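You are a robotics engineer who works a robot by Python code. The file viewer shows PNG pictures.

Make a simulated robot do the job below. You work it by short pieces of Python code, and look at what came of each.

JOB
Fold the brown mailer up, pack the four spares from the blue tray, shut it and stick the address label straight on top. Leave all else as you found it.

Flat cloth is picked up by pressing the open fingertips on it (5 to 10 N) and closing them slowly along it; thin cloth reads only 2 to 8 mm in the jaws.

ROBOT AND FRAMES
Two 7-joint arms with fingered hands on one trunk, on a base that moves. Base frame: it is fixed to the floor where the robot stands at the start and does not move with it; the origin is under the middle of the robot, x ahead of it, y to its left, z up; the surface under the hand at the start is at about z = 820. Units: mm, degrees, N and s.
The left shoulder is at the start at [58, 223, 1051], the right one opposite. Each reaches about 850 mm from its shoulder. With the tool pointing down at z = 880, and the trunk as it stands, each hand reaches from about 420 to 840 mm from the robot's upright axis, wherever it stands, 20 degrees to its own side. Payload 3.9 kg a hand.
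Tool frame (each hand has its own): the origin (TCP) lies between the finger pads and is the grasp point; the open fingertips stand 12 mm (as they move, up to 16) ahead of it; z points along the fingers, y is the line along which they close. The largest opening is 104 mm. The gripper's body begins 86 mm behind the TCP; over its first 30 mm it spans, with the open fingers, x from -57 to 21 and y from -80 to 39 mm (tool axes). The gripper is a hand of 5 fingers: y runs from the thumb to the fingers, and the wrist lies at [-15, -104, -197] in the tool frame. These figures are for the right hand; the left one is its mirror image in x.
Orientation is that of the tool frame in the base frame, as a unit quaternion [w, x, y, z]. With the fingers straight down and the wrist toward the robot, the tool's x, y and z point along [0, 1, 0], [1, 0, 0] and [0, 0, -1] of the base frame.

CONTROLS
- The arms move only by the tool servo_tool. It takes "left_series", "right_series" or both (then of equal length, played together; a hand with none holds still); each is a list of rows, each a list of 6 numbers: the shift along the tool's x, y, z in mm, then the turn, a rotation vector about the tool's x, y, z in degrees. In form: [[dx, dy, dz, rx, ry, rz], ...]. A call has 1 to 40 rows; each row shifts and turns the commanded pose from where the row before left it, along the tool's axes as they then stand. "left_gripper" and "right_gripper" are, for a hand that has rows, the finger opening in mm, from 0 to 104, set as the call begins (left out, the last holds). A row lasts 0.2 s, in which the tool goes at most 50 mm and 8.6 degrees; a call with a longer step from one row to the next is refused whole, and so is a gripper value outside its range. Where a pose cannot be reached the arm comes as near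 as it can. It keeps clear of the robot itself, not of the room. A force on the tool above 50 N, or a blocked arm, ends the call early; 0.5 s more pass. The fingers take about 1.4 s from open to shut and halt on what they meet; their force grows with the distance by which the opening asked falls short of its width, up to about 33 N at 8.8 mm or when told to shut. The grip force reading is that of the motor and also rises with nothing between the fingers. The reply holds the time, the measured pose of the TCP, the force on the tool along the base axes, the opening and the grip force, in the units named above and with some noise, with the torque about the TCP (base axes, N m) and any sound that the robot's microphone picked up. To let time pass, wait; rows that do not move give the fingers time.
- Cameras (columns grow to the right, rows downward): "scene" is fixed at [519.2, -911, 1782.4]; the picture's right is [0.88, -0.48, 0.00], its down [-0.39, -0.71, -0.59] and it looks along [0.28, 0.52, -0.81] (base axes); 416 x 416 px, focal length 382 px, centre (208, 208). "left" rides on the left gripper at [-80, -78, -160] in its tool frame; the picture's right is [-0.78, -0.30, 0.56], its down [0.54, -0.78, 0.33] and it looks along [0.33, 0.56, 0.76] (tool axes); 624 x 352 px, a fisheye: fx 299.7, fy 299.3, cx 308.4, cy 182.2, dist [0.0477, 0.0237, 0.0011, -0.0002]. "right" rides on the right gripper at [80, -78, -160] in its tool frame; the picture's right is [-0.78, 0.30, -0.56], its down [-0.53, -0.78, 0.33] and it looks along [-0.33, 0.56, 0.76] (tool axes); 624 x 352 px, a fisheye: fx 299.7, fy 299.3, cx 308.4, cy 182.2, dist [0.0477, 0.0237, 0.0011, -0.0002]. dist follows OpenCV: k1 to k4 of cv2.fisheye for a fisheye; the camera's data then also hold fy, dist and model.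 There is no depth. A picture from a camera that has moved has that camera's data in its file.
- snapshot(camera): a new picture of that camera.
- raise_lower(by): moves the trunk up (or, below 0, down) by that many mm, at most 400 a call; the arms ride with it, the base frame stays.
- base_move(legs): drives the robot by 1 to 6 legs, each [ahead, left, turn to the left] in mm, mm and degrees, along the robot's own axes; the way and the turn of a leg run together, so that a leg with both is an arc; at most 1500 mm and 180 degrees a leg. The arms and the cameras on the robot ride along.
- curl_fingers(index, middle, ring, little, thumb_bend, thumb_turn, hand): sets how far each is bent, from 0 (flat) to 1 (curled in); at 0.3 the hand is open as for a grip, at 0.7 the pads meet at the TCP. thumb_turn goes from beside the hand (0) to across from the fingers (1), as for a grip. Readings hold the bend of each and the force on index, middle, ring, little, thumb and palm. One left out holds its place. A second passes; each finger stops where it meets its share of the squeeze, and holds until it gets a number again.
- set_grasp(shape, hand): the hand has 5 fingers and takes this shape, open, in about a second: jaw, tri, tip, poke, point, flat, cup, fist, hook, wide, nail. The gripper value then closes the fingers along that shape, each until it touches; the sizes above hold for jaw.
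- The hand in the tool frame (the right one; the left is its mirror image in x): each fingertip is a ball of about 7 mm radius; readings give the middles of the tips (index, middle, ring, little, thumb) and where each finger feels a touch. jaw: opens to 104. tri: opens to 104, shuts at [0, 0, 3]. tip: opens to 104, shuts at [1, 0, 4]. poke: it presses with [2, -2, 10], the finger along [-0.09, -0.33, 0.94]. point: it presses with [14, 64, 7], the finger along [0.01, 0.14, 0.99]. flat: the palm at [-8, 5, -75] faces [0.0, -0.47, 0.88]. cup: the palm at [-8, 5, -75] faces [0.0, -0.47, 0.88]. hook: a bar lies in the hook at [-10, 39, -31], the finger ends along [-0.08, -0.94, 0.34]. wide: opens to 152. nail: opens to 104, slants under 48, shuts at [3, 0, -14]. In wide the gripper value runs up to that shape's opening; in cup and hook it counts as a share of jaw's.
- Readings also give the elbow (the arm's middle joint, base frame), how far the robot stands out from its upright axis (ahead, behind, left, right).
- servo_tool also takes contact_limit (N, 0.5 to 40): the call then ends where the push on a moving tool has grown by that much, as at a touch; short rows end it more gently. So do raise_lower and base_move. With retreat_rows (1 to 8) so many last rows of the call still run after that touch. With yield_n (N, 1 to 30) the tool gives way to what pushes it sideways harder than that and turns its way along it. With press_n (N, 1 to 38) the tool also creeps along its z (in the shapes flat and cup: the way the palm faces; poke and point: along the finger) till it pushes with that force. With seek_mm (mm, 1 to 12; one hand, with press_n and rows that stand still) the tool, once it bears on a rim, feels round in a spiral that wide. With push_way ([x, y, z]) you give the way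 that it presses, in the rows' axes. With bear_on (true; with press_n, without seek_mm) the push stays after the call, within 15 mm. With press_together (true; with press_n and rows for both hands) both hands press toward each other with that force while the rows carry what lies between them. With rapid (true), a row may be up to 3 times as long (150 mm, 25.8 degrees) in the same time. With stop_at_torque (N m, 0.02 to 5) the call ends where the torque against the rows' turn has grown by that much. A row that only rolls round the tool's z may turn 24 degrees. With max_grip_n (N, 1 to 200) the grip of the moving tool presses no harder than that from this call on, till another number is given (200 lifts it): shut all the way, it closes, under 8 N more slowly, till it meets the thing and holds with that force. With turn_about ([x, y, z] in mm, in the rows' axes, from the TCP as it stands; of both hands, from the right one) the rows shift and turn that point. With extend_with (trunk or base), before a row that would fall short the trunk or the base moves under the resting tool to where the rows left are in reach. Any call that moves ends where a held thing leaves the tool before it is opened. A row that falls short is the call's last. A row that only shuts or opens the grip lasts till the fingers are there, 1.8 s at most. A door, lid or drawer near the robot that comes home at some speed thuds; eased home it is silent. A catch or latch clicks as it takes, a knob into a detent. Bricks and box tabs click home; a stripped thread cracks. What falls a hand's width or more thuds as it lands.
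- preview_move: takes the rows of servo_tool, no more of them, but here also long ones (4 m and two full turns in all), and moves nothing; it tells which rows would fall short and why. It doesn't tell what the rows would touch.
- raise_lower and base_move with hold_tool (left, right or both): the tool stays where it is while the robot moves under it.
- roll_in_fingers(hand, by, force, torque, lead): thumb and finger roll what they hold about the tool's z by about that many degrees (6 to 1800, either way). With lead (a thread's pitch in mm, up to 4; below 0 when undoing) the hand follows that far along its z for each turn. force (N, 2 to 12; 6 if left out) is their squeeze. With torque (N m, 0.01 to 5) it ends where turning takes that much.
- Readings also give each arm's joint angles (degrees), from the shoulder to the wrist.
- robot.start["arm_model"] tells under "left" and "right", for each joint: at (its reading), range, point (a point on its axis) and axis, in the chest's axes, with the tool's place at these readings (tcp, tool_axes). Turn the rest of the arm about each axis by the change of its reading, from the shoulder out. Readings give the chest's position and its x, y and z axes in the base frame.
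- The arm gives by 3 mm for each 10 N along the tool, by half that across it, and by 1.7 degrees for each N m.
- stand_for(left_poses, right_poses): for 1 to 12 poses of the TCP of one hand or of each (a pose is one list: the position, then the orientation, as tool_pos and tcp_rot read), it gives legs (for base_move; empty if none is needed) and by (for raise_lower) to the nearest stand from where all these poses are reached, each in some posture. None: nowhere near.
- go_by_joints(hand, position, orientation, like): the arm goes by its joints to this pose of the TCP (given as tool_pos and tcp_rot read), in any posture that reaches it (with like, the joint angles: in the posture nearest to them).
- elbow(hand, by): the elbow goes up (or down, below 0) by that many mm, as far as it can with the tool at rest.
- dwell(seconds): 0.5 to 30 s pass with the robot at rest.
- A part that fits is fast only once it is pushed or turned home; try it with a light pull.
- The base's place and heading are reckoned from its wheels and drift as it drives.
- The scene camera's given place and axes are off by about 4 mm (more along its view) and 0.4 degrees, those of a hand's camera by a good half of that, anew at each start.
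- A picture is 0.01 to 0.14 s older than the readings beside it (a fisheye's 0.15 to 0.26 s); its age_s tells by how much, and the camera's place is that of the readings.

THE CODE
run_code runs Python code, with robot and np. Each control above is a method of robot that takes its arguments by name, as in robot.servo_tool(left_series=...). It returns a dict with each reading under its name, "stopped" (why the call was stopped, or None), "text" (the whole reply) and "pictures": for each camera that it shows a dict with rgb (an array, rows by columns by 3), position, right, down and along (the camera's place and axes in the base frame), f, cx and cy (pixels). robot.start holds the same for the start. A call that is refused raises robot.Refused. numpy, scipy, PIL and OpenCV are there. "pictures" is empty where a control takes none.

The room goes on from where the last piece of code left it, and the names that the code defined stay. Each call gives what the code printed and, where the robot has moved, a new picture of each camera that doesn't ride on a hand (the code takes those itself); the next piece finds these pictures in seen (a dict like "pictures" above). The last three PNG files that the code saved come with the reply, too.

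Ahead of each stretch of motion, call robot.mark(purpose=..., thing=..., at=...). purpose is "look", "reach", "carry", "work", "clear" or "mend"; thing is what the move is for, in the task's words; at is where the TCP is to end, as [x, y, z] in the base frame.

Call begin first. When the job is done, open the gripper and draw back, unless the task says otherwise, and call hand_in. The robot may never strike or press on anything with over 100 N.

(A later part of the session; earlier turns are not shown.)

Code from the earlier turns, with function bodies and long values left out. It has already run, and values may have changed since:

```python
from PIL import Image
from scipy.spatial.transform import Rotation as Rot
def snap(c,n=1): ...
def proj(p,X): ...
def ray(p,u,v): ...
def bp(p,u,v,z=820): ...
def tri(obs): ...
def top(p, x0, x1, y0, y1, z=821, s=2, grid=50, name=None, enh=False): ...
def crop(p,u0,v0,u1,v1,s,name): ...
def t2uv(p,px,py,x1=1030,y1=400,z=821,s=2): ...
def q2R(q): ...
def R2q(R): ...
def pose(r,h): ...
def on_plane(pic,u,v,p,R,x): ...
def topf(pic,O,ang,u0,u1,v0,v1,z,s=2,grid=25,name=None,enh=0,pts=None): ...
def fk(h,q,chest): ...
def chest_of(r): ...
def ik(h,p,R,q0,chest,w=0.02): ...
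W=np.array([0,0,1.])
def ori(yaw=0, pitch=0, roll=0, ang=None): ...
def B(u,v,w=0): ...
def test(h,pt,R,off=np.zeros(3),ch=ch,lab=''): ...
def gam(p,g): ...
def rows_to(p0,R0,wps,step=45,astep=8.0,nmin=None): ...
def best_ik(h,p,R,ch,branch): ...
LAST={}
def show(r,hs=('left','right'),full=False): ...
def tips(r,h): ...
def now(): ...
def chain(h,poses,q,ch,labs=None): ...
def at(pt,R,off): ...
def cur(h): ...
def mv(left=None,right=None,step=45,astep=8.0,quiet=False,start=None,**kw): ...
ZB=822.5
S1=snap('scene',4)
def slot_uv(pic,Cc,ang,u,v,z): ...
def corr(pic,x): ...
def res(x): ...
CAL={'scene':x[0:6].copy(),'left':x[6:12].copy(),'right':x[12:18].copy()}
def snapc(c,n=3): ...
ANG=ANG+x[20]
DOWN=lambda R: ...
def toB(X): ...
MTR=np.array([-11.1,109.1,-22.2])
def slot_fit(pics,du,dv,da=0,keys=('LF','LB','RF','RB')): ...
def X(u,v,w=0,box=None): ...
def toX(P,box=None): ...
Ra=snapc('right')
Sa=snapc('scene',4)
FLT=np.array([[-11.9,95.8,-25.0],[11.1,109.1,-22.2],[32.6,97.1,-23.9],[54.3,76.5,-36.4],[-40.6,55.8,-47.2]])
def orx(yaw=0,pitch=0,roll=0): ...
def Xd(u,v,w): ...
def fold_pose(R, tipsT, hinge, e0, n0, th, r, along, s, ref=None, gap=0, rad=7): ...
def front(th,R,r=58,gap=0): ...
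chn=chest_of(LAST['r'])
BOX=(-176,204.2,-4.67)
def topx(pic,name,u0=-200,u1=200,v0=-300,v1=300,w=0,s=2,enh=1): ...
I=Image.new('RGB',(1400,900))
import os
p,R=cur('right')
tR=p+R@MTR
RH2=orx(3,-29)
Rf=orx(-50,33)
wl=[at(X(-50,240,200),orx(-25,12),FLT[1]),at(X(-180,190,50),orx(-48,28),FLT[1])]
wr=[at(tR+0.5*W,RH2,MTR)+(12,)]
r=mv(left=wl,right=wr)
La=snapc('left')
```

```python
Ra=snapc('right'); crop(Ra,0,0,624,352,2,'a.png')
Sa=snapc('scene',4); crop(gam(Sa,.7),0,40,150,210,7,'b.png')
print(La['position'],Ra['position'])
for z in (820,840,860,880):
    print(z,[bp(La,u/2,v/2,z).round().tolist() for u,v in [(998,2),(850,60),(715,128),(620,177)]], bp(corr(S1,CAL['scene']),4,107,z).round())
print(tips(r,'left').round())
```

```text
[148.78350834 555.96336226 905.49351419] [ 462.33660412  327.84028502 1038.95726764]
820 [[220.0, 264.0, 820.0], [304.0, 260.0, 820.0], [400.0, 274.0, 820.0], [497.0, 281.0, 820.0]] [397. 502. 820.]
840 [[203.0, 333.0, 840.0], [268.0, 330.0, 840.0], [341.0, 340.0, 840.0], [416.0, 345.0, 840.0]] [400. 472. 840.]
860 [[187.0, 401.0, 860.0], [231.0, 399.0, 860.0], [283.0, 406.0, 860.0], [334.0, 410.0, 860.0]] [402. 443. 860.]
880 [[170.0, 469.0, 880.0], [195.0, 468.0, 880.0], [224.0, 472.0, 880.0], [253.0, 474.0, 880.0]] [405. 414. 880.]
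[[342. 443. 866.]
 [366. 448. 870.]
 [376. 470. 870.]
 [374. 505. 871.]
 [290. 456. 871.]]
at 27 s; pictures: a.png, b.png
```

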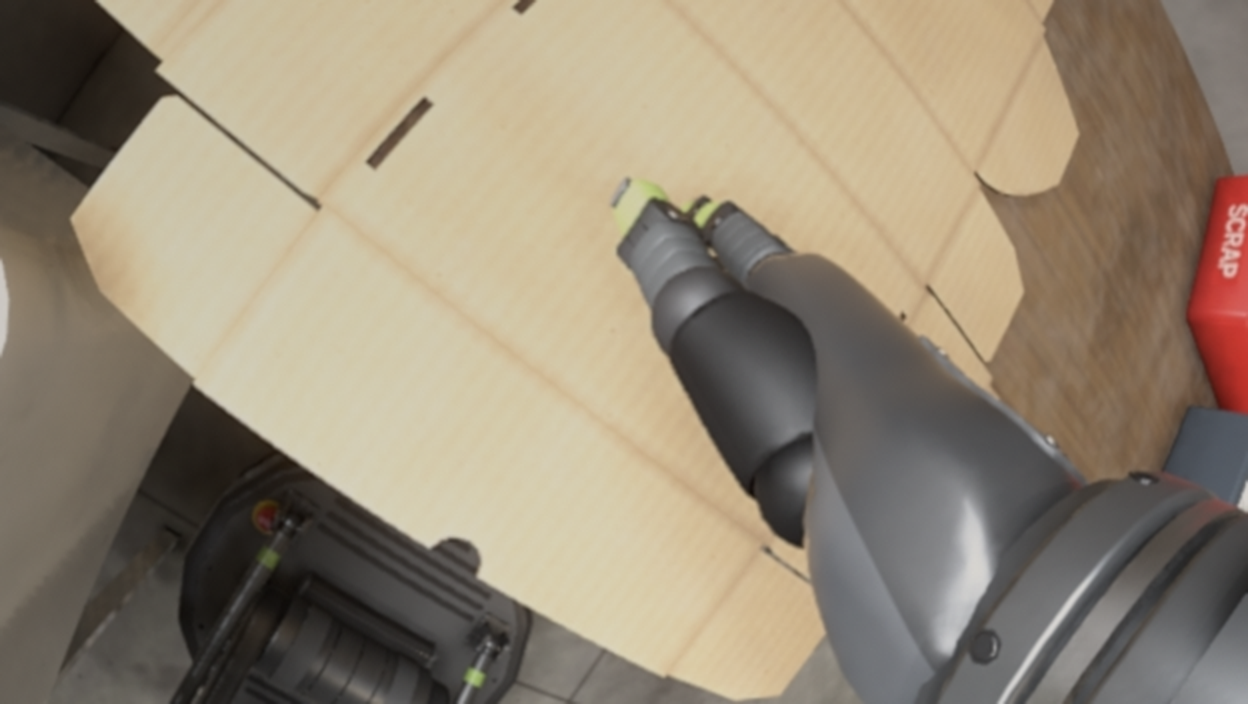

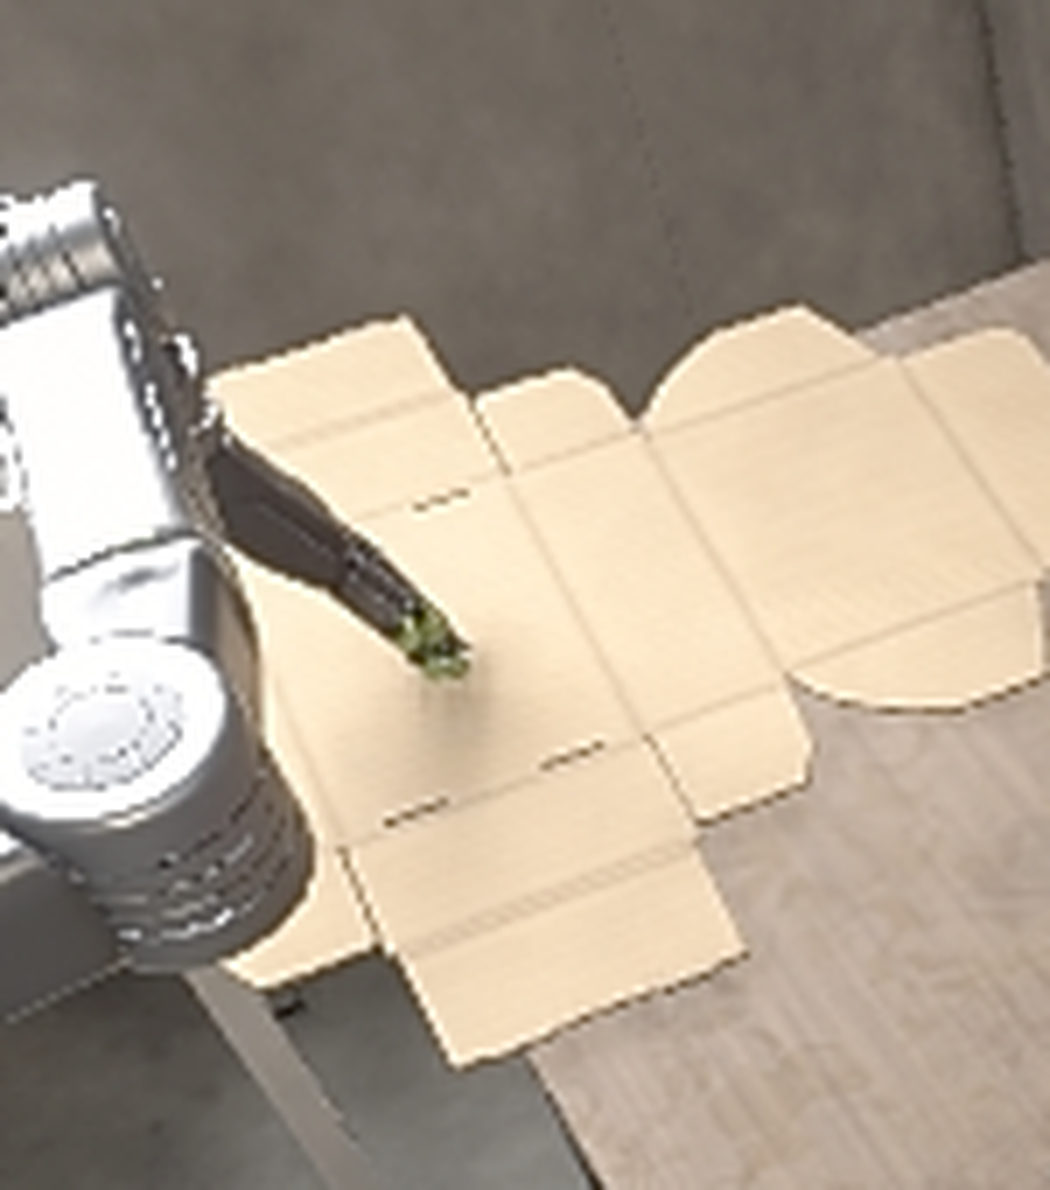

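```python
def back(th,R,r,s,gap=0): return fold_pose(R,FLT[:4],(77,0,-1),(1,0,0),(0,0,1),th,r,(0,1,0),s,ref=0,gap=gap)
Rb=orx(-62,27)
p,R=cur('left')
wl=[(p+55*W+np.array([15,10,0]),R),at(X(20,300,130),orx(-55,24),FLT[0])]
print(robot.preview_move(left_series=rows_to(p,R,wl))['text'][:200])
wpB=[at(X(190,215,50),Rb,FLT[0]),at(X(200,195,-22),Rb,FLT[0]),back(0,Rb,141,148,gap=13),back(0,Rb,141,148),back(12,Rb,141,146),back(25,orx(-68,27),130,118),back(45,orx(-76,27),110,98),back(70,orx(-84,25),98,92),back(90,orx(-86,22),92,92),back(108,orx(-86,22),92,92)]
ch3=(chn[0]+np.array([90,15,0]),chn[1])
q=chain('left',wl,np.array(r['left_joint angles']),chn)
q=chain('left',wpB,q,ch3)
for p_,R_ in wpB: print('cam',toX(p_+R_@np.array([-80,-78,-160])).round(),'thumb',toX(p_+R_@np.array([0,-8,3])).round(),'idx',toX(p_+R_@FLT[0]).round())
```

```text
every row is in reach
left fingertips at the last pose, as now bent (base frame): [[568.0, 558.0, 948.0], [593.0, 561.0, 951.0], [605.0, 581.0, 951.0], [608.0, 615.0, 955.0], [518.0, 578.0, 956.0]]
0 [316. 514. 858.] [ 107  130 -107  122  144  -55  -80] 0.0 0.0 elb [ -94.  603. 1020.] wr [201. 660. 983.]
1 [532. 629. 891.] [ 107   82 -104   63  155  -73  -87] 0.0 0.0 elb [ 165.  663. 1056.] wr [ 443.  781. 1028.]
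0 [713. 546. 807.] [ 88  62 -96  51 164 -68 -98] 0.0 0.0 elb [ 358.  636. 1017.] wr [639. 714. 935.]
1 [723. 526. 735.] [  77   55  -89   43  164  -67 -104] 0.0 0.0 elb [379. 613. 974.] wr [650. 694. 863.]
2 [742. 479. 731.] [  77   53  -89   48  163  -60 -101] 0.0 0.0 elb [389. 604. 971.] wr [668. 647. 860.]
3 [742. 479. 744.] [  79   54  -90   51  162  -60 -100] 0.0 0.0 elb [386. 609. 978.] wr [668. 647. 873.]
4 [740. 477. 777.] [ 83  57 -91  56 160 -58 -95] 0.0 0.0 elb [378. 619. 996.] wr [666. 645. 906.]
5 [729. 451. 803.] [ 86  57 -91  60 158 -61 -93] 0.0 0.0 elb [ 380.  620. 1007.] wr [674. 626. 932.]
6 [702. 433. 828.] [ 89  59 -92  65 156 -66 -92] 0.0 0.0 elb [ 375.  625. 1018.] wr [671. 613. 956.]
7 [670. 429. 848.] [ 92  61 -92  69 153 -73 -91] 0.0 0.0 elb [ 367.  632. 1030.] wr [665. 607. 982.]
8 [639. 432. 854.] [ 95  66 -93  78 150 -72 -88] 0.0 0.0 elb [ 344.  646. 1039.] wr [641. 603. 998.]
9 [611. 431. 852.] [ 94  71 -94  85 149 -70 -87] 0.0 0.0 elb [ 318.  658. 1040.] wr [612. 603. 996.]
cam [ 28. 374.  91.] thumb [163. 291. -22.] idx [190. 215.  50.]
cam [ 38. 354.  19.] thumb [173. 271. -94.] idx [200. 195. -22.]
cam [ 56. 307.  16.] thumb [191. 224. -98.] idx [218. 148. -26.]
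cam [ 56. 307.  29.] thumb [191. 224. -85.] idx [218. 148. -13.]
cam [ 55. 305.  62.] thumb [190. 222. -52.] idx [217. 146.  20.]
cam [ 54. 293.  88.] thumb [179. 196. -25.] idx [198. 118.  47.]
cam [ 42. 291. 113.] thumb [153. 178.  -1.] idx [160.  98.  71.]
cam [ 28. 298. 137.] thumb [121. 175.  19.] idx [118.  92.  88.]
cam [  2. 298. 151.] thumb [ 91. 178.  26.] idx [85. 92. 91.]
cam [-27. 298. 149.] thumb [ 62. 178.  24.] idx [56. 92. 89.]
at 27 s; pictures: scene
```

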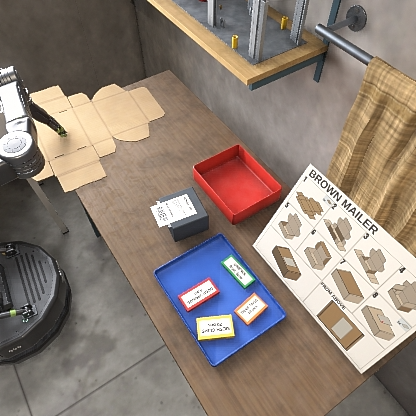

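```python
robot.mark(purpose='mend',thing='left hand, away from the tub and on to the back wall',at=list(wl[-1][0].round()))
r=mv(left=wl)
robot.mark(purpose='reach',thing='back wall of the brown mailer',at=list(wpB[2][0].round()))
r=show(robot.base_move(legs=[[90,10,0]],hold_tool='right')); print(r['robot x, y, heading'])
r=show(robot.curl_fingers(hand='left',thumb_turn=1.0,thumb_bend=0.65),['left']); print(r['left_fingertips'],r['left_bend'])
La=snapc('left'); crop(La,0,0,624,352,2,'a.png'); Ra=snapc('right'); topx(Ra,'b.png')
print(toX(tips(r,'right')[1]))
```

```text
t 29.6 stopped: None
  left pos [530.4 629.4 889.6] B [-162.1  575.    67.1] F [0.8, -0.2, 1.2] T [-0.01, 0.0, 0.01] w 0.1 ff [0.1, 0.0, 0.0, 0.0, 0.0, 0.0] q [108, 83, -104, 64, 154, -73, -86] elb [163.0, 659.6, 1056.0]
  extra {'right_touch': [None, [-9.3, 110.6, -16.3], None, None, None], "left joints allow a turn about the tool's z of": [60.0, -250.0]}
   err left [-1.7  0.5 -1.1] 0.2
t 32.8 stopped: None
  left pos [620.1 638.3 890. ] B [-71.9 575.9  67.5] F [-0.6, 0.2, -0.4] T [0.03, -0.04, 0.01] w 0.1 ff [0.0, 0.0, 0.0, 0.1, 0.0, 0.0] q [108, 83, -104, 64, 154, -73, -86] elb [251.9, 674.4, 1052.4]
  right pos [457.7 247.7 862.7] B [-268.2  201.2   40.2] F [0.2, -0.4, 12.5] T [0.0, -1.36, -0.02] w 96.0 ff [0.1, 12.4, 0.0, 0.1, 0.0, 0.0] q [101, -2, -85, 102, -95, 96, -82] elb [518.2, -64.8, 1061.1]
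  extra {'right_touch': [None, [-9.2, 113.2, -17.8], None, None, None]}
[130.6, 129.8, -0.0]
t 34.3 stopped: None
  left pos [620.3 638.5 889.8] B [-71.7 576.1  67.3] F [-0.2, 0.1, 0.4] T [0.01, 0.02, -0.05] w 104.8 ff [0.0, 0.1, 0.0, 0.0, 0.0, 0.1] q [108, 83, -104, 64, 154, -73, -86] elb [251.9, 674.4, 1052.4]
  extra {'left_mean force': [-0.3, -0.2, -0.04], 'right_mean force': [0.67, 0.14, 4.82], 'right_touch': [None, [-10.9, 104.4, -10.6], None, None, None]}
[[-11.0, 94.4, -21.0], [10.7, 106.5, -18.8], [32.2, 98.5, -23.4], [55.2, 75.3, -37.0], [-74.0, -7.6, -23.3]] [0.01, 0.0, 0.0, 0.0, 0.67, 0.31]
[  7.80056972 -14.28122883   5.36269251]
at 34 s; pictures: scene, a.png, b.png
```

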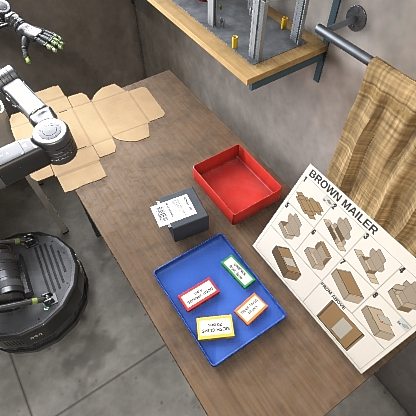

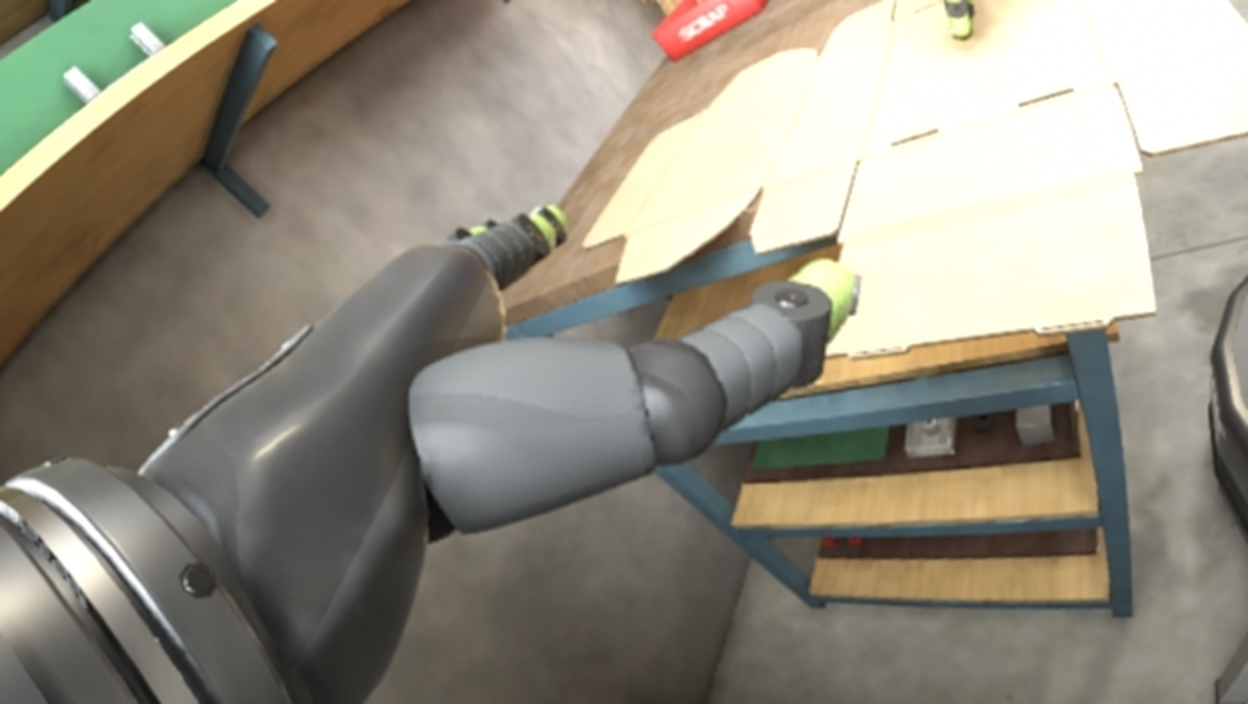

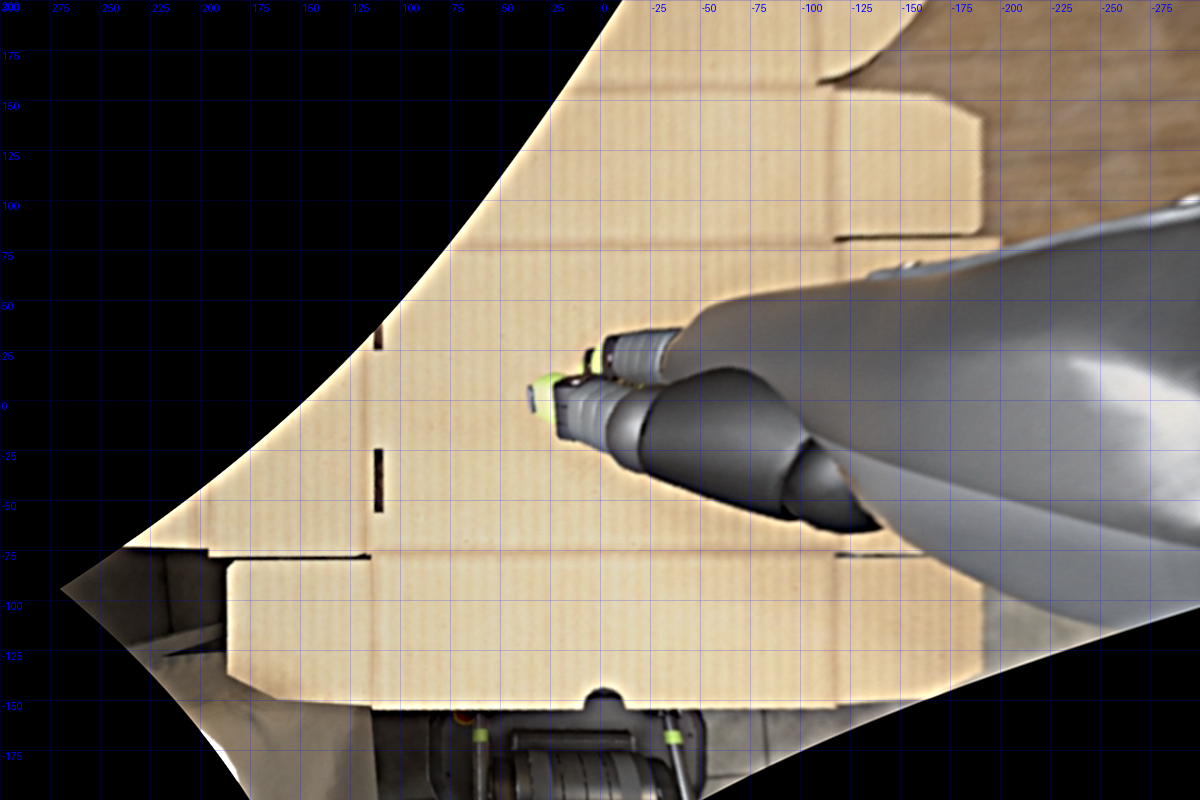

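```python
print(r['text'])
r=show(robot.dwell(seconds=0.5)); print(r['left_fingertips'],r['left_bend']); print(r['right_fingertips'],r['right_bend'])
La=snapc('left'); crop(La,0,0,624,352,2,'a.png'); topx(La,'b.png',-200,330,-100,330)
```

```text
time_s: 34.3
left_tool_pos: [620.3, 638.5, 889.8]
left_tcp_rot: [0.197, 0.932, 0.298, 0.062]
left_wrist_force: [-0.2, 0.1, 0.4]
left_mean force: [-0.3, -0.2, -0.04]
left_torque: [0.01, 0.02, -0.05]
left_gripper_width: 104.8
left_finger_force: 0.1
left_shape: fingers
left_bend: [0.01, 0.0, 0.0, 0.0, 0.67, 0.31]
left_finger forces: [0.0, 0.1, 0.0, 0.0, 0.0, 0.1]
left_fingertips: [[-11.0, 94.4, -21.0], [10.7, 106.5, -18.8], [32.2, 98.5, -23.4], [55.2, 75.3, -37.0], [-74.0, -7.6, -23.3]]
left_joint angles: [107.8, 83.0, -103.8, 64.5, 154.2, -73.2, -85.9]
left_elbow: [251.9, 674.4, 1052.4]
right_tool_pos: [458.7, 246.7, 864.2]
right_tcp_rot: [-0.165, 0.655, 0.714, -0.185]
right_wrist_force: [-0.6, -0.1, 5.4]
right_mean force: [0.67, 0.14, 4.82]
right_torque: [-0.01, -0.42, 0.02]
right_gripper_width: 96.0
right_finger_force: 0.2
right_shape: flat
right_bend: [0.0, 0.01, 0.0, 0.0, 0.7, 0.0]
right_finger forces: [0.0, 4.7, 0.0, 0.0, 0.0, 0.1]
right_fingertips: [[11.9, 95.8, -25.0], [-10.5, 103.4, -15.1], [-32.6, 97.1, -23.9], [-54.3, 76.5, -36.4], [40.6, 55.8, -47.2]]
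right_touch: [-, [-10.9, 104.4, -10.6], -, -, -]
right_joint angles: [101.6, -2.0, -84.8, 102.3, -95.2, 96.0, -81.4]
right_elbow: [514.6, -66.9, 1063.0]
trunk travel left (down, up): [-175.0, 217.0]
robot x, y, heading: [130.6, 129.8, -0.0]
stands out: [573.0, 424.0, 727.0, 277.0]
chest position: [152.6, 129.3, 1057.7]
chest axes: [[0.9858, -0.0009, -0.1681], [0.0005, 1.0, -0.0029], [0.1681, 0.0028, 0.9858]]
t 34.8 stopped: None
  left pos [620.3 638.4 889.9] B [-71.7 576.   67.4] F [-0.3, -1.0, 0.3] T [-0.02, 0.0, 0.0] w 103.8 ff [0.0, 0.0, 0.0, 0.0, 0.0, 0.0] q [108, 83, -104, 64, 154, -73, -86] elb [251.9, 674.4, 1052.4]
  right pos [458.2 246.5 864. ] B [-267.8  200.    41.5] F [-1.7, 0.8, 4.7] T [-0.02, -0.4, -0.02] w 96.0 ff [0.1, 4.4, 0.1, 0.0, 0.0, 0.0] q [102, -2, -85, 102, -95, 96, -81] elb [514.6, -66.9, 1063.0]
  extra {'left_mean force': [-0.22, -0.35, 0.12], 'right_mean force': [0.16, 0.02, 4.63], 'right_touch': [None, [-10.1, 105.6, -11.3], None, None, None]}
[[-11.0, 94.4, -21.0], [10.7, 106.5, -18.8], [32.2, 98.5, -23.4], [55.2, 75.3, -37.0], [-67.0, -12.4, -16.5]] [0.01, 0.0, 0.0, 0.0, 0.38, 0.3]
[[11.9, 95.8, -25.0], [-9.3, 103.8, -15.1], [-32.6, 97.1, -23.9], [-54.3, 76.5, -36.4], [40.6, 55.8, -47.2]] [0.0, 0.01, 0.0, 0.0, 0.7, 0.0]
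at 35 s; pictures: scene, a.png, b.png
```

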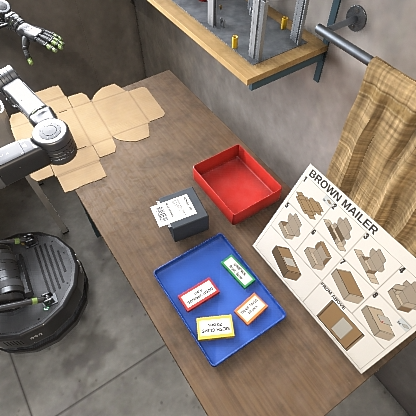

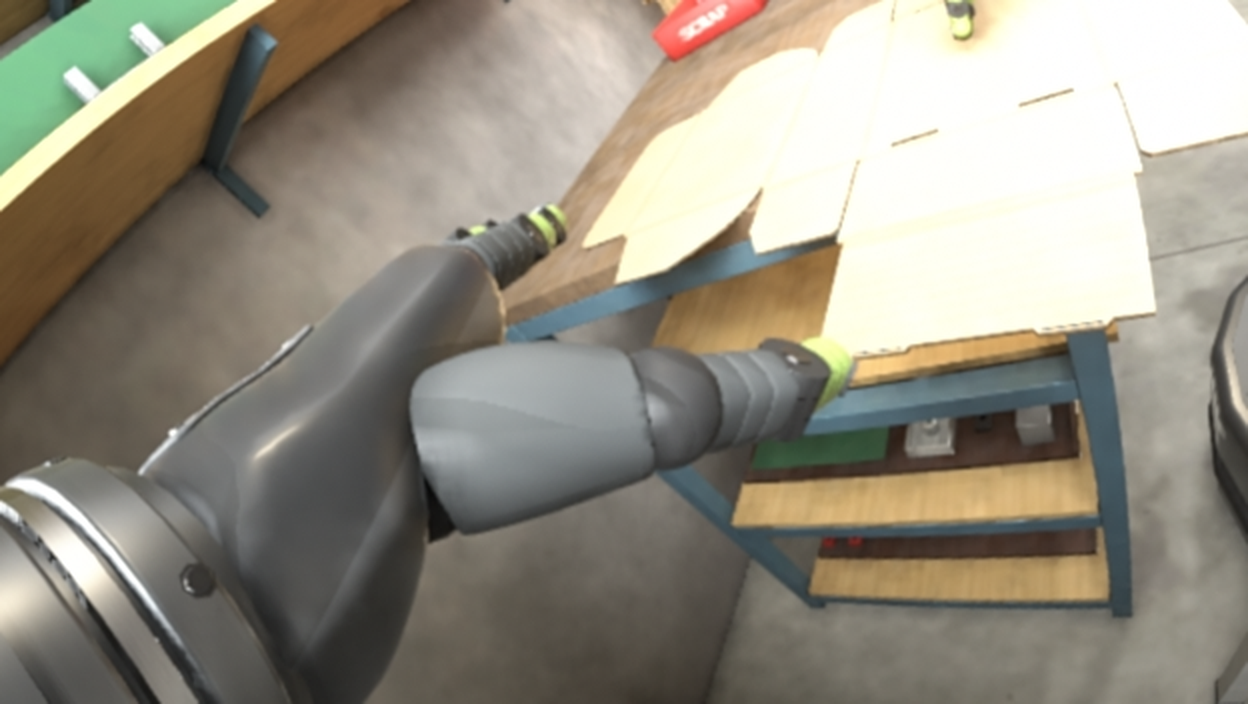

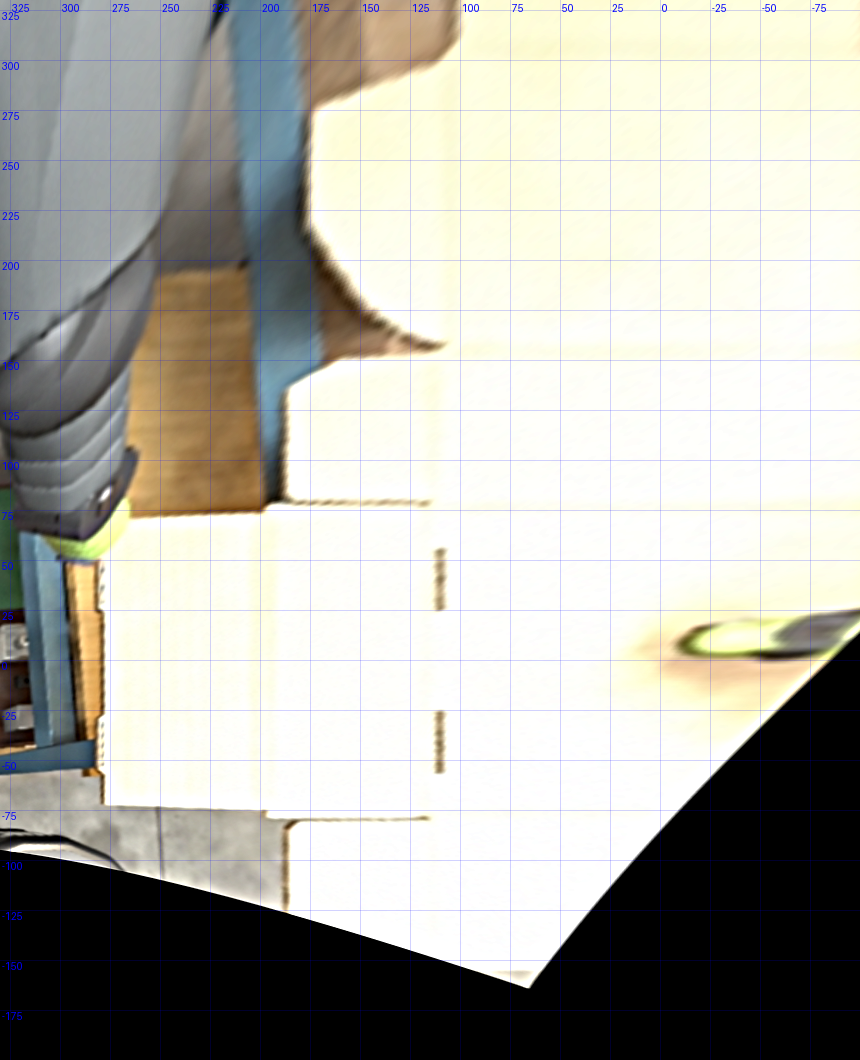

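```python
r=show(robot.curl_fingers(hand='left',thumb_turn=1.0,thumb_bend=0.6)); print(r['left_fingertips'],r['left_bend'])
La=snapc('left'); crop(La,0,0,624,352,2,'a.png')
```

```text
t 36.9 stopped: None
  left pos [619.8 638.  890. ] B [-72.3 575.7  67.5] F [0.4, 0.1, -0.5] T [0.02, -0.04, -0.01] w 109.0 ff [0.1, 0.0, 0.0, 0.1, 0.0, 0.1] q [108, 83, -104, 65, 154, -73, -86] elb [250.3, 670.1, 1052.0]
  right pos [457.6 247.5 863.3] B [-268.4  201.    40.8] F [1.8, 0.6, 3.2] T [0.0, -0.28, 0.0] w 96.0 ff [0.0, 1.9, 0.0, 0.0, 0.0, 0.0] q [102, -2, -85, 102, -95, 96, -81] elb [516.8, -64.6, 1063.7]
  extra {'left_mean force': [0.17, 0.11, -0.13], 'right_mean force': [0.6, 0.13, 1.45], 'right_touch': [None, [-11.4, 109.2, -14.9], None, None, None]}
[[-11.5, 94.9, -22.2], [10.7, 106.5, -18.8], [32.2, 98.5, -23.4], [55.2, 75.3, -37.0], [-60.4, -19.9, -11.5]] [0.0, 0.0, 0.0, 0.0, 0.4, 0.39]
at 37 s; pictures: scene, a.png
```

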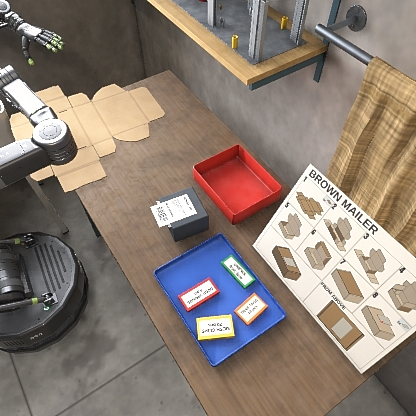

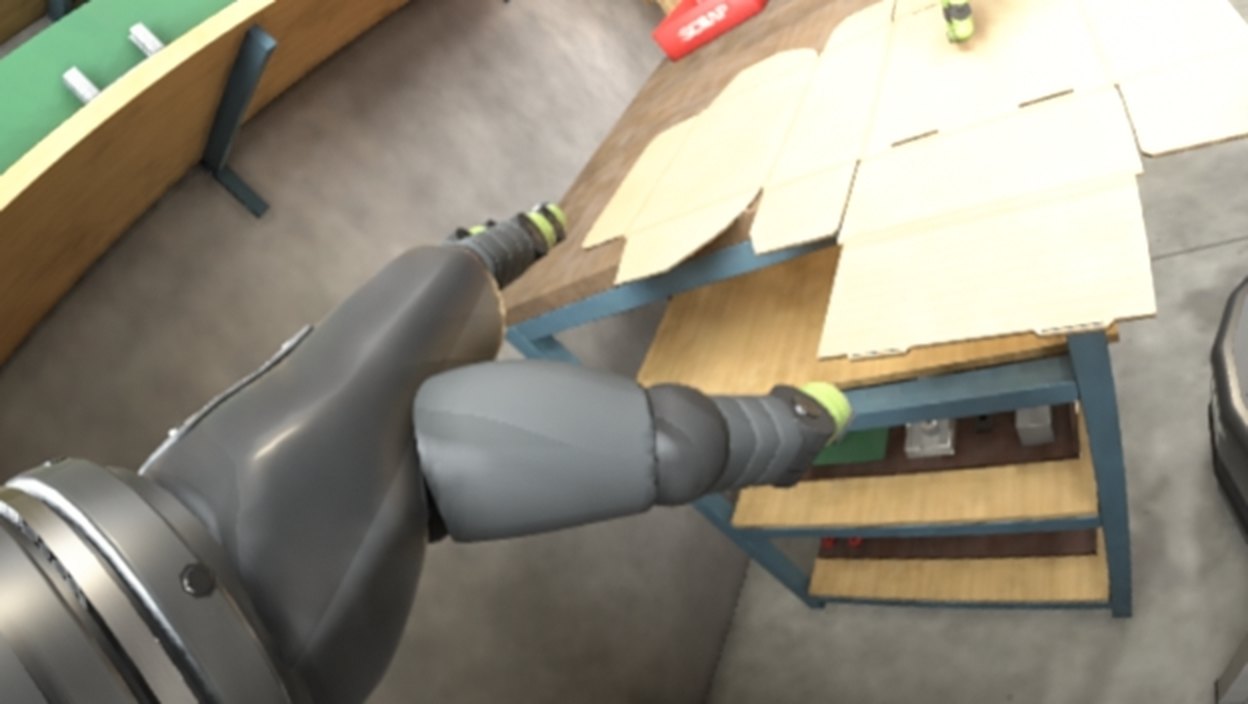

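```python
def rv(deg): return Rot.from_rotvec(np.radians(deg)*Xd(0,-1,0)).as_matrix()   # turns +u toward +w
LT=np.array(r['left_fingertips']); FLT[:4]=LT[:4]
Rb=orx(-62,27)
wpA=[at(X(150,235,75),Rb,FLT[0]),at(X(205,200,0),Rb,FLT[0]),at(X(210,185,-24),Rb,FLT[0]),back(0,Rb,141,149,gap=12)]
wpB=[back(0,Rb,141,149),back(8,Rb,141,148),back(18,rv(10)@orx(-66,27),136,128),back(30,rv(22)@orx(-72,26),122,105),back(45,rv(36)@orx(-78,24),106,95),back(60,rv(48)@orx(-82,22),94,92),back(75,rv(56)@orx(-84,20),84,92),back(90,rv(60)@orx(-85,20),80,92),back(105,rv(62)@orx(-85,20),80,92)]
for p_,R_ in wpA+wpB: print('cam',toX(p_+R_@np.array([-80,-78,-160])).round(),'thumb',toX(p_+R_@LT[4]).round(),'idx',toX(p_+R_@FLT[0]).round(),'mid',toX(p_+R_@FLT[1]).round())
p,R=cur('left'); print(robot.preview_move(left_series=rows_to(p,R,wpA+wpB))['text'][:300])
q=chain('left',wpA+wpB,np.array(r['left_joint angles']),chest_of(r))
```

```text
cam [-12. 394. 119.] thumb [ 61. 298.  13.] idx [150. 235.  75.] mid [175. 235.  77.]
cam [ 43. 359.  44.] thumb [116. 263. -62.] idx [205. 200.   0.] mid [230. 200.   2.]
cam [ 48. 344.  20.] thumb [121. 248. -86.] idx [210. 185. -24.] mid [235. 185. -22.]
cam [ 56. 308.  19.] thumb [129. 212. -87.] idx [218. 149. -25.] mid [243. 149. -23.]
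cam [ 56. 308.  31.] thumb [129. 212. -75.] idx [218. 149. -13.] mid [243. 149. -11.]
cam [ 56. 307.  55.] thumb [129. 211. -51.] idx [218. 148.  11.] mid [243. 148.  13.]
cam [ 53. 298.  51.] thumb [137. 197. -42.] idx [209. 128.  33.] mid [233. 126.  40.]
cam [ 46. 289.  48.] thumb [138. 184. -31.] idx [187. 105.  53.] mid [209. 101.  64.]
cam [ 35. 290.  48.] thumb [135. 183. -18.] idx [158.  95.  68.] mid [176.  88.  84.]
cam [ 19. 292.  46.] thumb [128. 187.  -6.] idx [131.  92.  76.] mid [146.  83.  95.]
cam [ -2. 293.  43.] thumb [114. 191.   1.] idx [106.  92.  78.] mid [119.  82.  98.]
cam [-19. 295.  39.] thumb [ 99. 192.   4.] idx [85. 92. 79.] mid [96. 82. 99.]
cam [-39. 295.  35.] thumb [ 80. 192.   4.] idx [64. 92. 78.] mid [74. 82. 99.]
every row is in reach
left fingertips at the last pose, as now bent (base frame): [[613.0, 352.0, 901.0], [623.0, 342.0, 922.0], [632.0, 353.0, 940.0], [636.0, 380.0, 961.0], [628.0, 451.0, 827.0]]
0 [672. 566. 835.] [  95   71 -102   60  164  -69  -96] 0.0 0.0 elb [ 315.  656. 1037.] wr [599. 734. 963.]
1 [728. 531. 760.] [  81   56  -92   43  164  -69 -102] 0.0 0.0 elb [380. 612. 986.] wr [654. 699. 888.]
2 [733. 516. 736.] [  78   53  -90   42  164  -67 -103] 0.0 0.0 elb [388. 603. 972.] wr [659. 684. 864.]
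3 [741. 480. 734.] [  78   53  -90   48  163  -61 -101] 0.0 0.0 elb [389. 603. 973.] wr [667. 648. 863.]
4 [741. 480. 746.] [  80   54  -90   50  162  -60 -100] 0.0 0.0 elb [386. 607. 979.] wr [667. 648. 875.]
5 [741. 479. 770.] [ 82  56 -91  54 161 -60 -96] 0.0 0.0 elb [380. 614. 992.] wr [667. 647. 899.]
6 [748. 461. 791.] [  81   58  -87   58  162  -57 -106] 0.0 0.0 elb [374. 618. 991.] wr [665. 633. 906.]
7 [746. 441. 814.] [  80   60  -84   66  162  -55 -116] 0.0 0.0 elb [363. 626. 993.] wr [657. 616. 920.]
8 [736. 434. 840.] [  79   65  -80   75  161  -51 -128] 0.0 0.0 elb [341. 640. 998.] wr [636. 608. 939.]
9 [721. 433. 862.] [  77   70  -77   84  162  -47 -139] 0.0 0.0 elb [ 313.  653. 1004.] wr [607. 603. 951.]
10 [700. 434. 873.] [  73   76  -75   92  164  -41 -148] 0.0 0.0 elb [ 283.  665. 1010.] wr [574. 600. 955.]
11 [681. 434. 879.] [  61   79  -63   97  164  -40 -152] 0.0 0.0 elb [ 261.  670. 1007.] wr [551. 599. 954.]
12 [661. 434. 880.] [  43   81  -45  102  164  -39 -155] 0.0 0.0 elb [ 239.  673. 1003.] wr [528. 599. 950.]
at 37 s; pictures: scene
```

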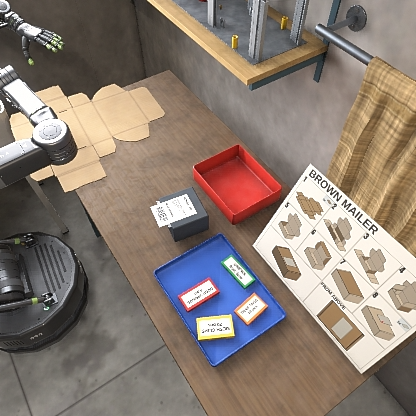

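```python
wpA=[at(X(150,235,92),Rb,FLT[0]),at(X(205,205,5),Rb,FLT[0]),at(X(210,187,-24),Rb,FLT[0]),back(0,Rb,141,149,gap=12)]
wpB=[back(0,orx(-62,28),141,149),back(8,orx(-64,31),141,148),back(18,rv(6)@orx(-70,35),138,134),back(30,rv(16)@orx(-76,39),126,114),back(45,rv(30)@orx(-82,41),110,102),back(60,rv(42)@orx(-86,42),98,97),back(75,rv(50)@orx(-88,42),90,96),back(90,rv(54)@orx(-88,42),88,96),back(105,rv(56)@orx(-88,42),88,96)]
for p_,R_ in wpA+wpB: print('cam',toX(p_+R_@np.array([-80,-78,-160])).round(),'thumb',toX(p_+R_@LT[4]).round(),'idx',toX(p_+R_@FLT[0]).round(),'mcp',toX(p_+R_@np.array([-10,31,-74])).round())
p,R=cur('left'); t=robot.preview_move(left_series=rows_to(p,R,wpA+wpB))['text']; print(t[:300])
if t.startswith('every'):
    robot.mark(purpose='reach',thing='back wall of the brown mailer',at=list(wpA[-1][0].round()))
    p,R=cur('right')
    r=mv(left=wpA,right=[(p-4*W,R,3)])
    La=snapc('left'); crop(La,0,0,624,352,2,'a.png'); print(r['left_fingertips'])
```

```text
cam [-12. 394. 136.] thumb [ 61. 298.  30.] idx [150. 235.  92.] mcp [114. 307. 109.]
cam [ 43. 364.  49.] thumb [116. 268. -57.] idx [205. 205.   5.] mcp [169. 277.  22.]
cam [ 48. 346.  20.] thumb [121. 250. -86.] idx [210. 187. -24.] mcp [174. 259.  -7.]
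cam [ 56. 308.  19.] thumb [129. 212. -87.] idx [218. 149. -25.] mcp [182. 221.  -8.]
cam [ 55. 309.  28.] thumb [130. 211. -76.] idx [218. 149. -13.] mcp [181. 221.   3.]
cam [ 60. 315.  40.] thumb [133. 210. -58.] idx [218. 148.  11.] mcp [183. 222.  22.]
cam [ 70. 318.  33.] thumb [143. 200. -48.] idx [211. 134.  34.] mcp [184. 212.  37.]
cam [ 75. 312.  20.] thumb [148. 182. -41.] idx [190. 114.  55.] mcp [172. 194.  50.]
cam [ 80. 311.  14.] thumb [151. 174. -31.] idx [160. 102.  71.] mcp [153. 184.  64.]
cam [ 80. 312.  14.] thumb [149. 172. -19.] idx [133.  97.  80.] mcp [133. 179.  74.]
cam [ 69. 314.  17.] thumb [140. 172. -10.] idx [108.  96.  84.] mcp [110. 178.  80.]
cam [ 51. 314.  18.] thumb [123. 172.  -5.] idx [85. 96. 87.] mcp [ 88. 178.  83.]
cam [ 30. 314.  16.] thumb [103. 172.  -4.] idx [62. 96. 86.] mcp [ 65. 178.  83.]
every row is in reach
left fingertips at the last pose, as now bent (base frame): [[611.0, 356.0, 908.0], [619.0, 346.0, 930.0], [633.0, 355.0, 946.0], [648.0, 382.0, 962.0], [651.0, 432.0, 819.0]]
t 39.2 stopped: None
  left pos [739.4 478.9 733.6] B [ 32.8 406.6 -88.9] F [0.0, -0.7, -0.9] T [0.01, 0.01, 0.0] w 108.6 ff [0.1, 0.0, 0.0, 0.0, 0.0, 0.0] q [65, 52, -62, 50, 141, -64, -92] elb [373.4, 597.5, 936.4]
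  right pos [457.6 247.2 859.7] B [-268.4  200.7   37.2] F [-2.0, 1.3, 7.7] T [0.04, -0.77, 0.01] w 96.0 ff [0.1, 8.1, 0.0, 0.0, 0.0, 0.1] q [105, -2, -88, 103, -93, 92, -80] elb [517.9, -67.3, 1078.6]
  extra {'right_touch': [None, [-10.1, 110.6, -15.7], None, None, None], "left joints allow a turn about the tool's z of": [20.0, -50.0], "right joints allow a turn about the tool's z of": [70.0, -80.0]}
   err left [-1.5 -1.4 -0.7] 0.4
   err right [ 0.  -0.3  0.4] 1.0
[[-12.1, 95.1, -23.0], [10.7, 106.5, -18.8], [32.2, 98.5, -23.4], [55.2, 75.3, -37.0], [-47.3, -22.1, -5.7]]
at 39 s; pictures: scene, a.png
```

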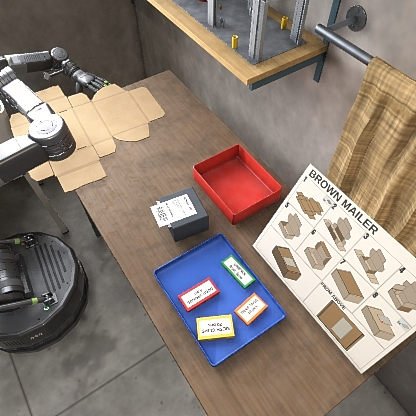

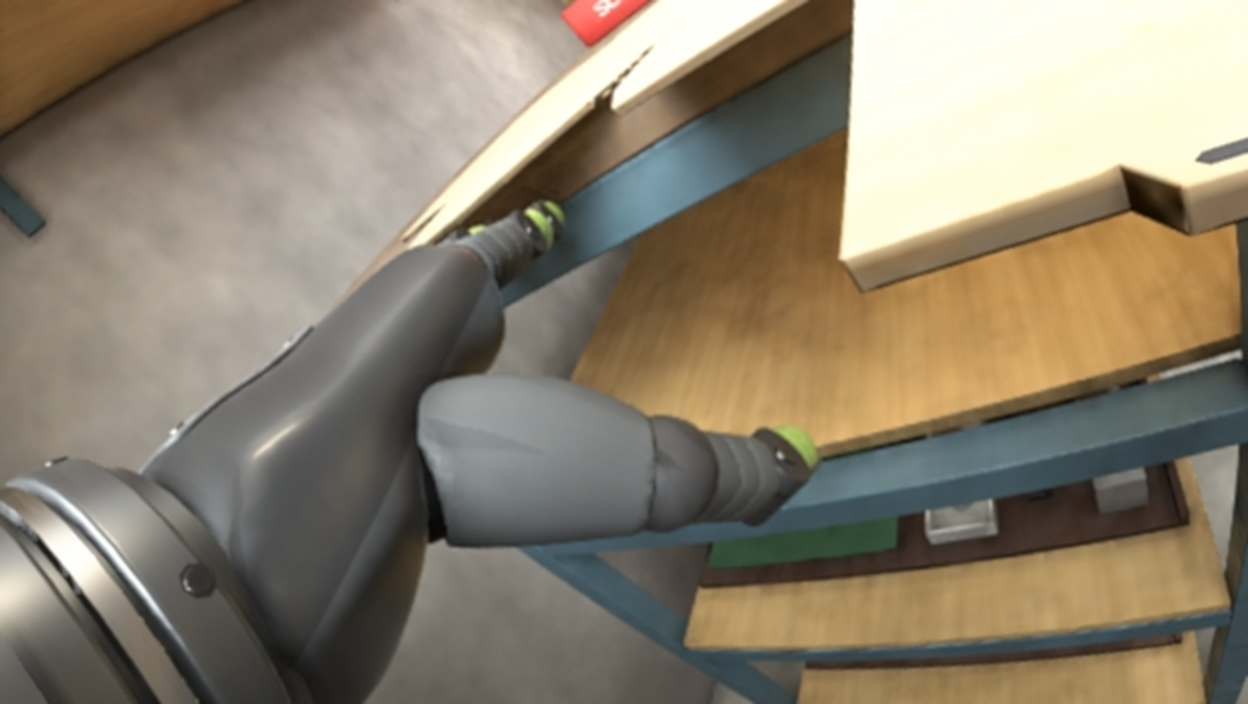

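```python
robot.mark(purpose='work',thing='back wall of the brown mailer',at=list(wpB[-1][0].round()))
r=mv(left=[w+(2,) for w in wpB[:5]],step=20)
La=snapc('left'); crop(La,0,0,624,352,2,'a.png'); Ra=snapc('right'); crop(Ra,0,0,624,352,2,'b.png')
Sa=snapc('scene',4); crop(Sa,0,20,200,220,5,'c.png'); print(r['right_finger forces'])
```

```text
t 41.9 stopped: stopped in row 10 (left hand): the arm was blocked (forearm on something outside); the commanded pose is now the measured one
  left pos [758.5 423.5 820.6] B [ 46.9 349.7  -1.9] F [1.4, 0.9, -1.8] T [-0.05, 0.03, 0.01] w 106.4 ff [1.6, 1.1, 0.0, 0.1, 0.0, 0.0] q [65, 45, -45, 45, 143, -82, -118] elb [400.7, 568.1, 926.9]
  extra {'left_touch': [[-16.6, 97.8, -29.2], [8.4, 78.8, -58.5], None, None, None], 'right_touch': [None, [-9.1, 109.9, -14.8], None, None, None], "left joints allow a turn about the tool's z of": [60.0, -90.0], 'the left forearm leant on something, up to 32 N': '', 'stops so far': 1, 'stopped in row 10 (left hand)': 'the arm was blocked (forearm on something outside); the commanded pose is now the measured one'}
   err left [ 7.4  3.2 -6.3] 5.7
[0.0, 6.0, 0.0, 0.1, 0.1, 0.0]
at 42 s; pictures: scene, a.png, b.png, c.png
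```

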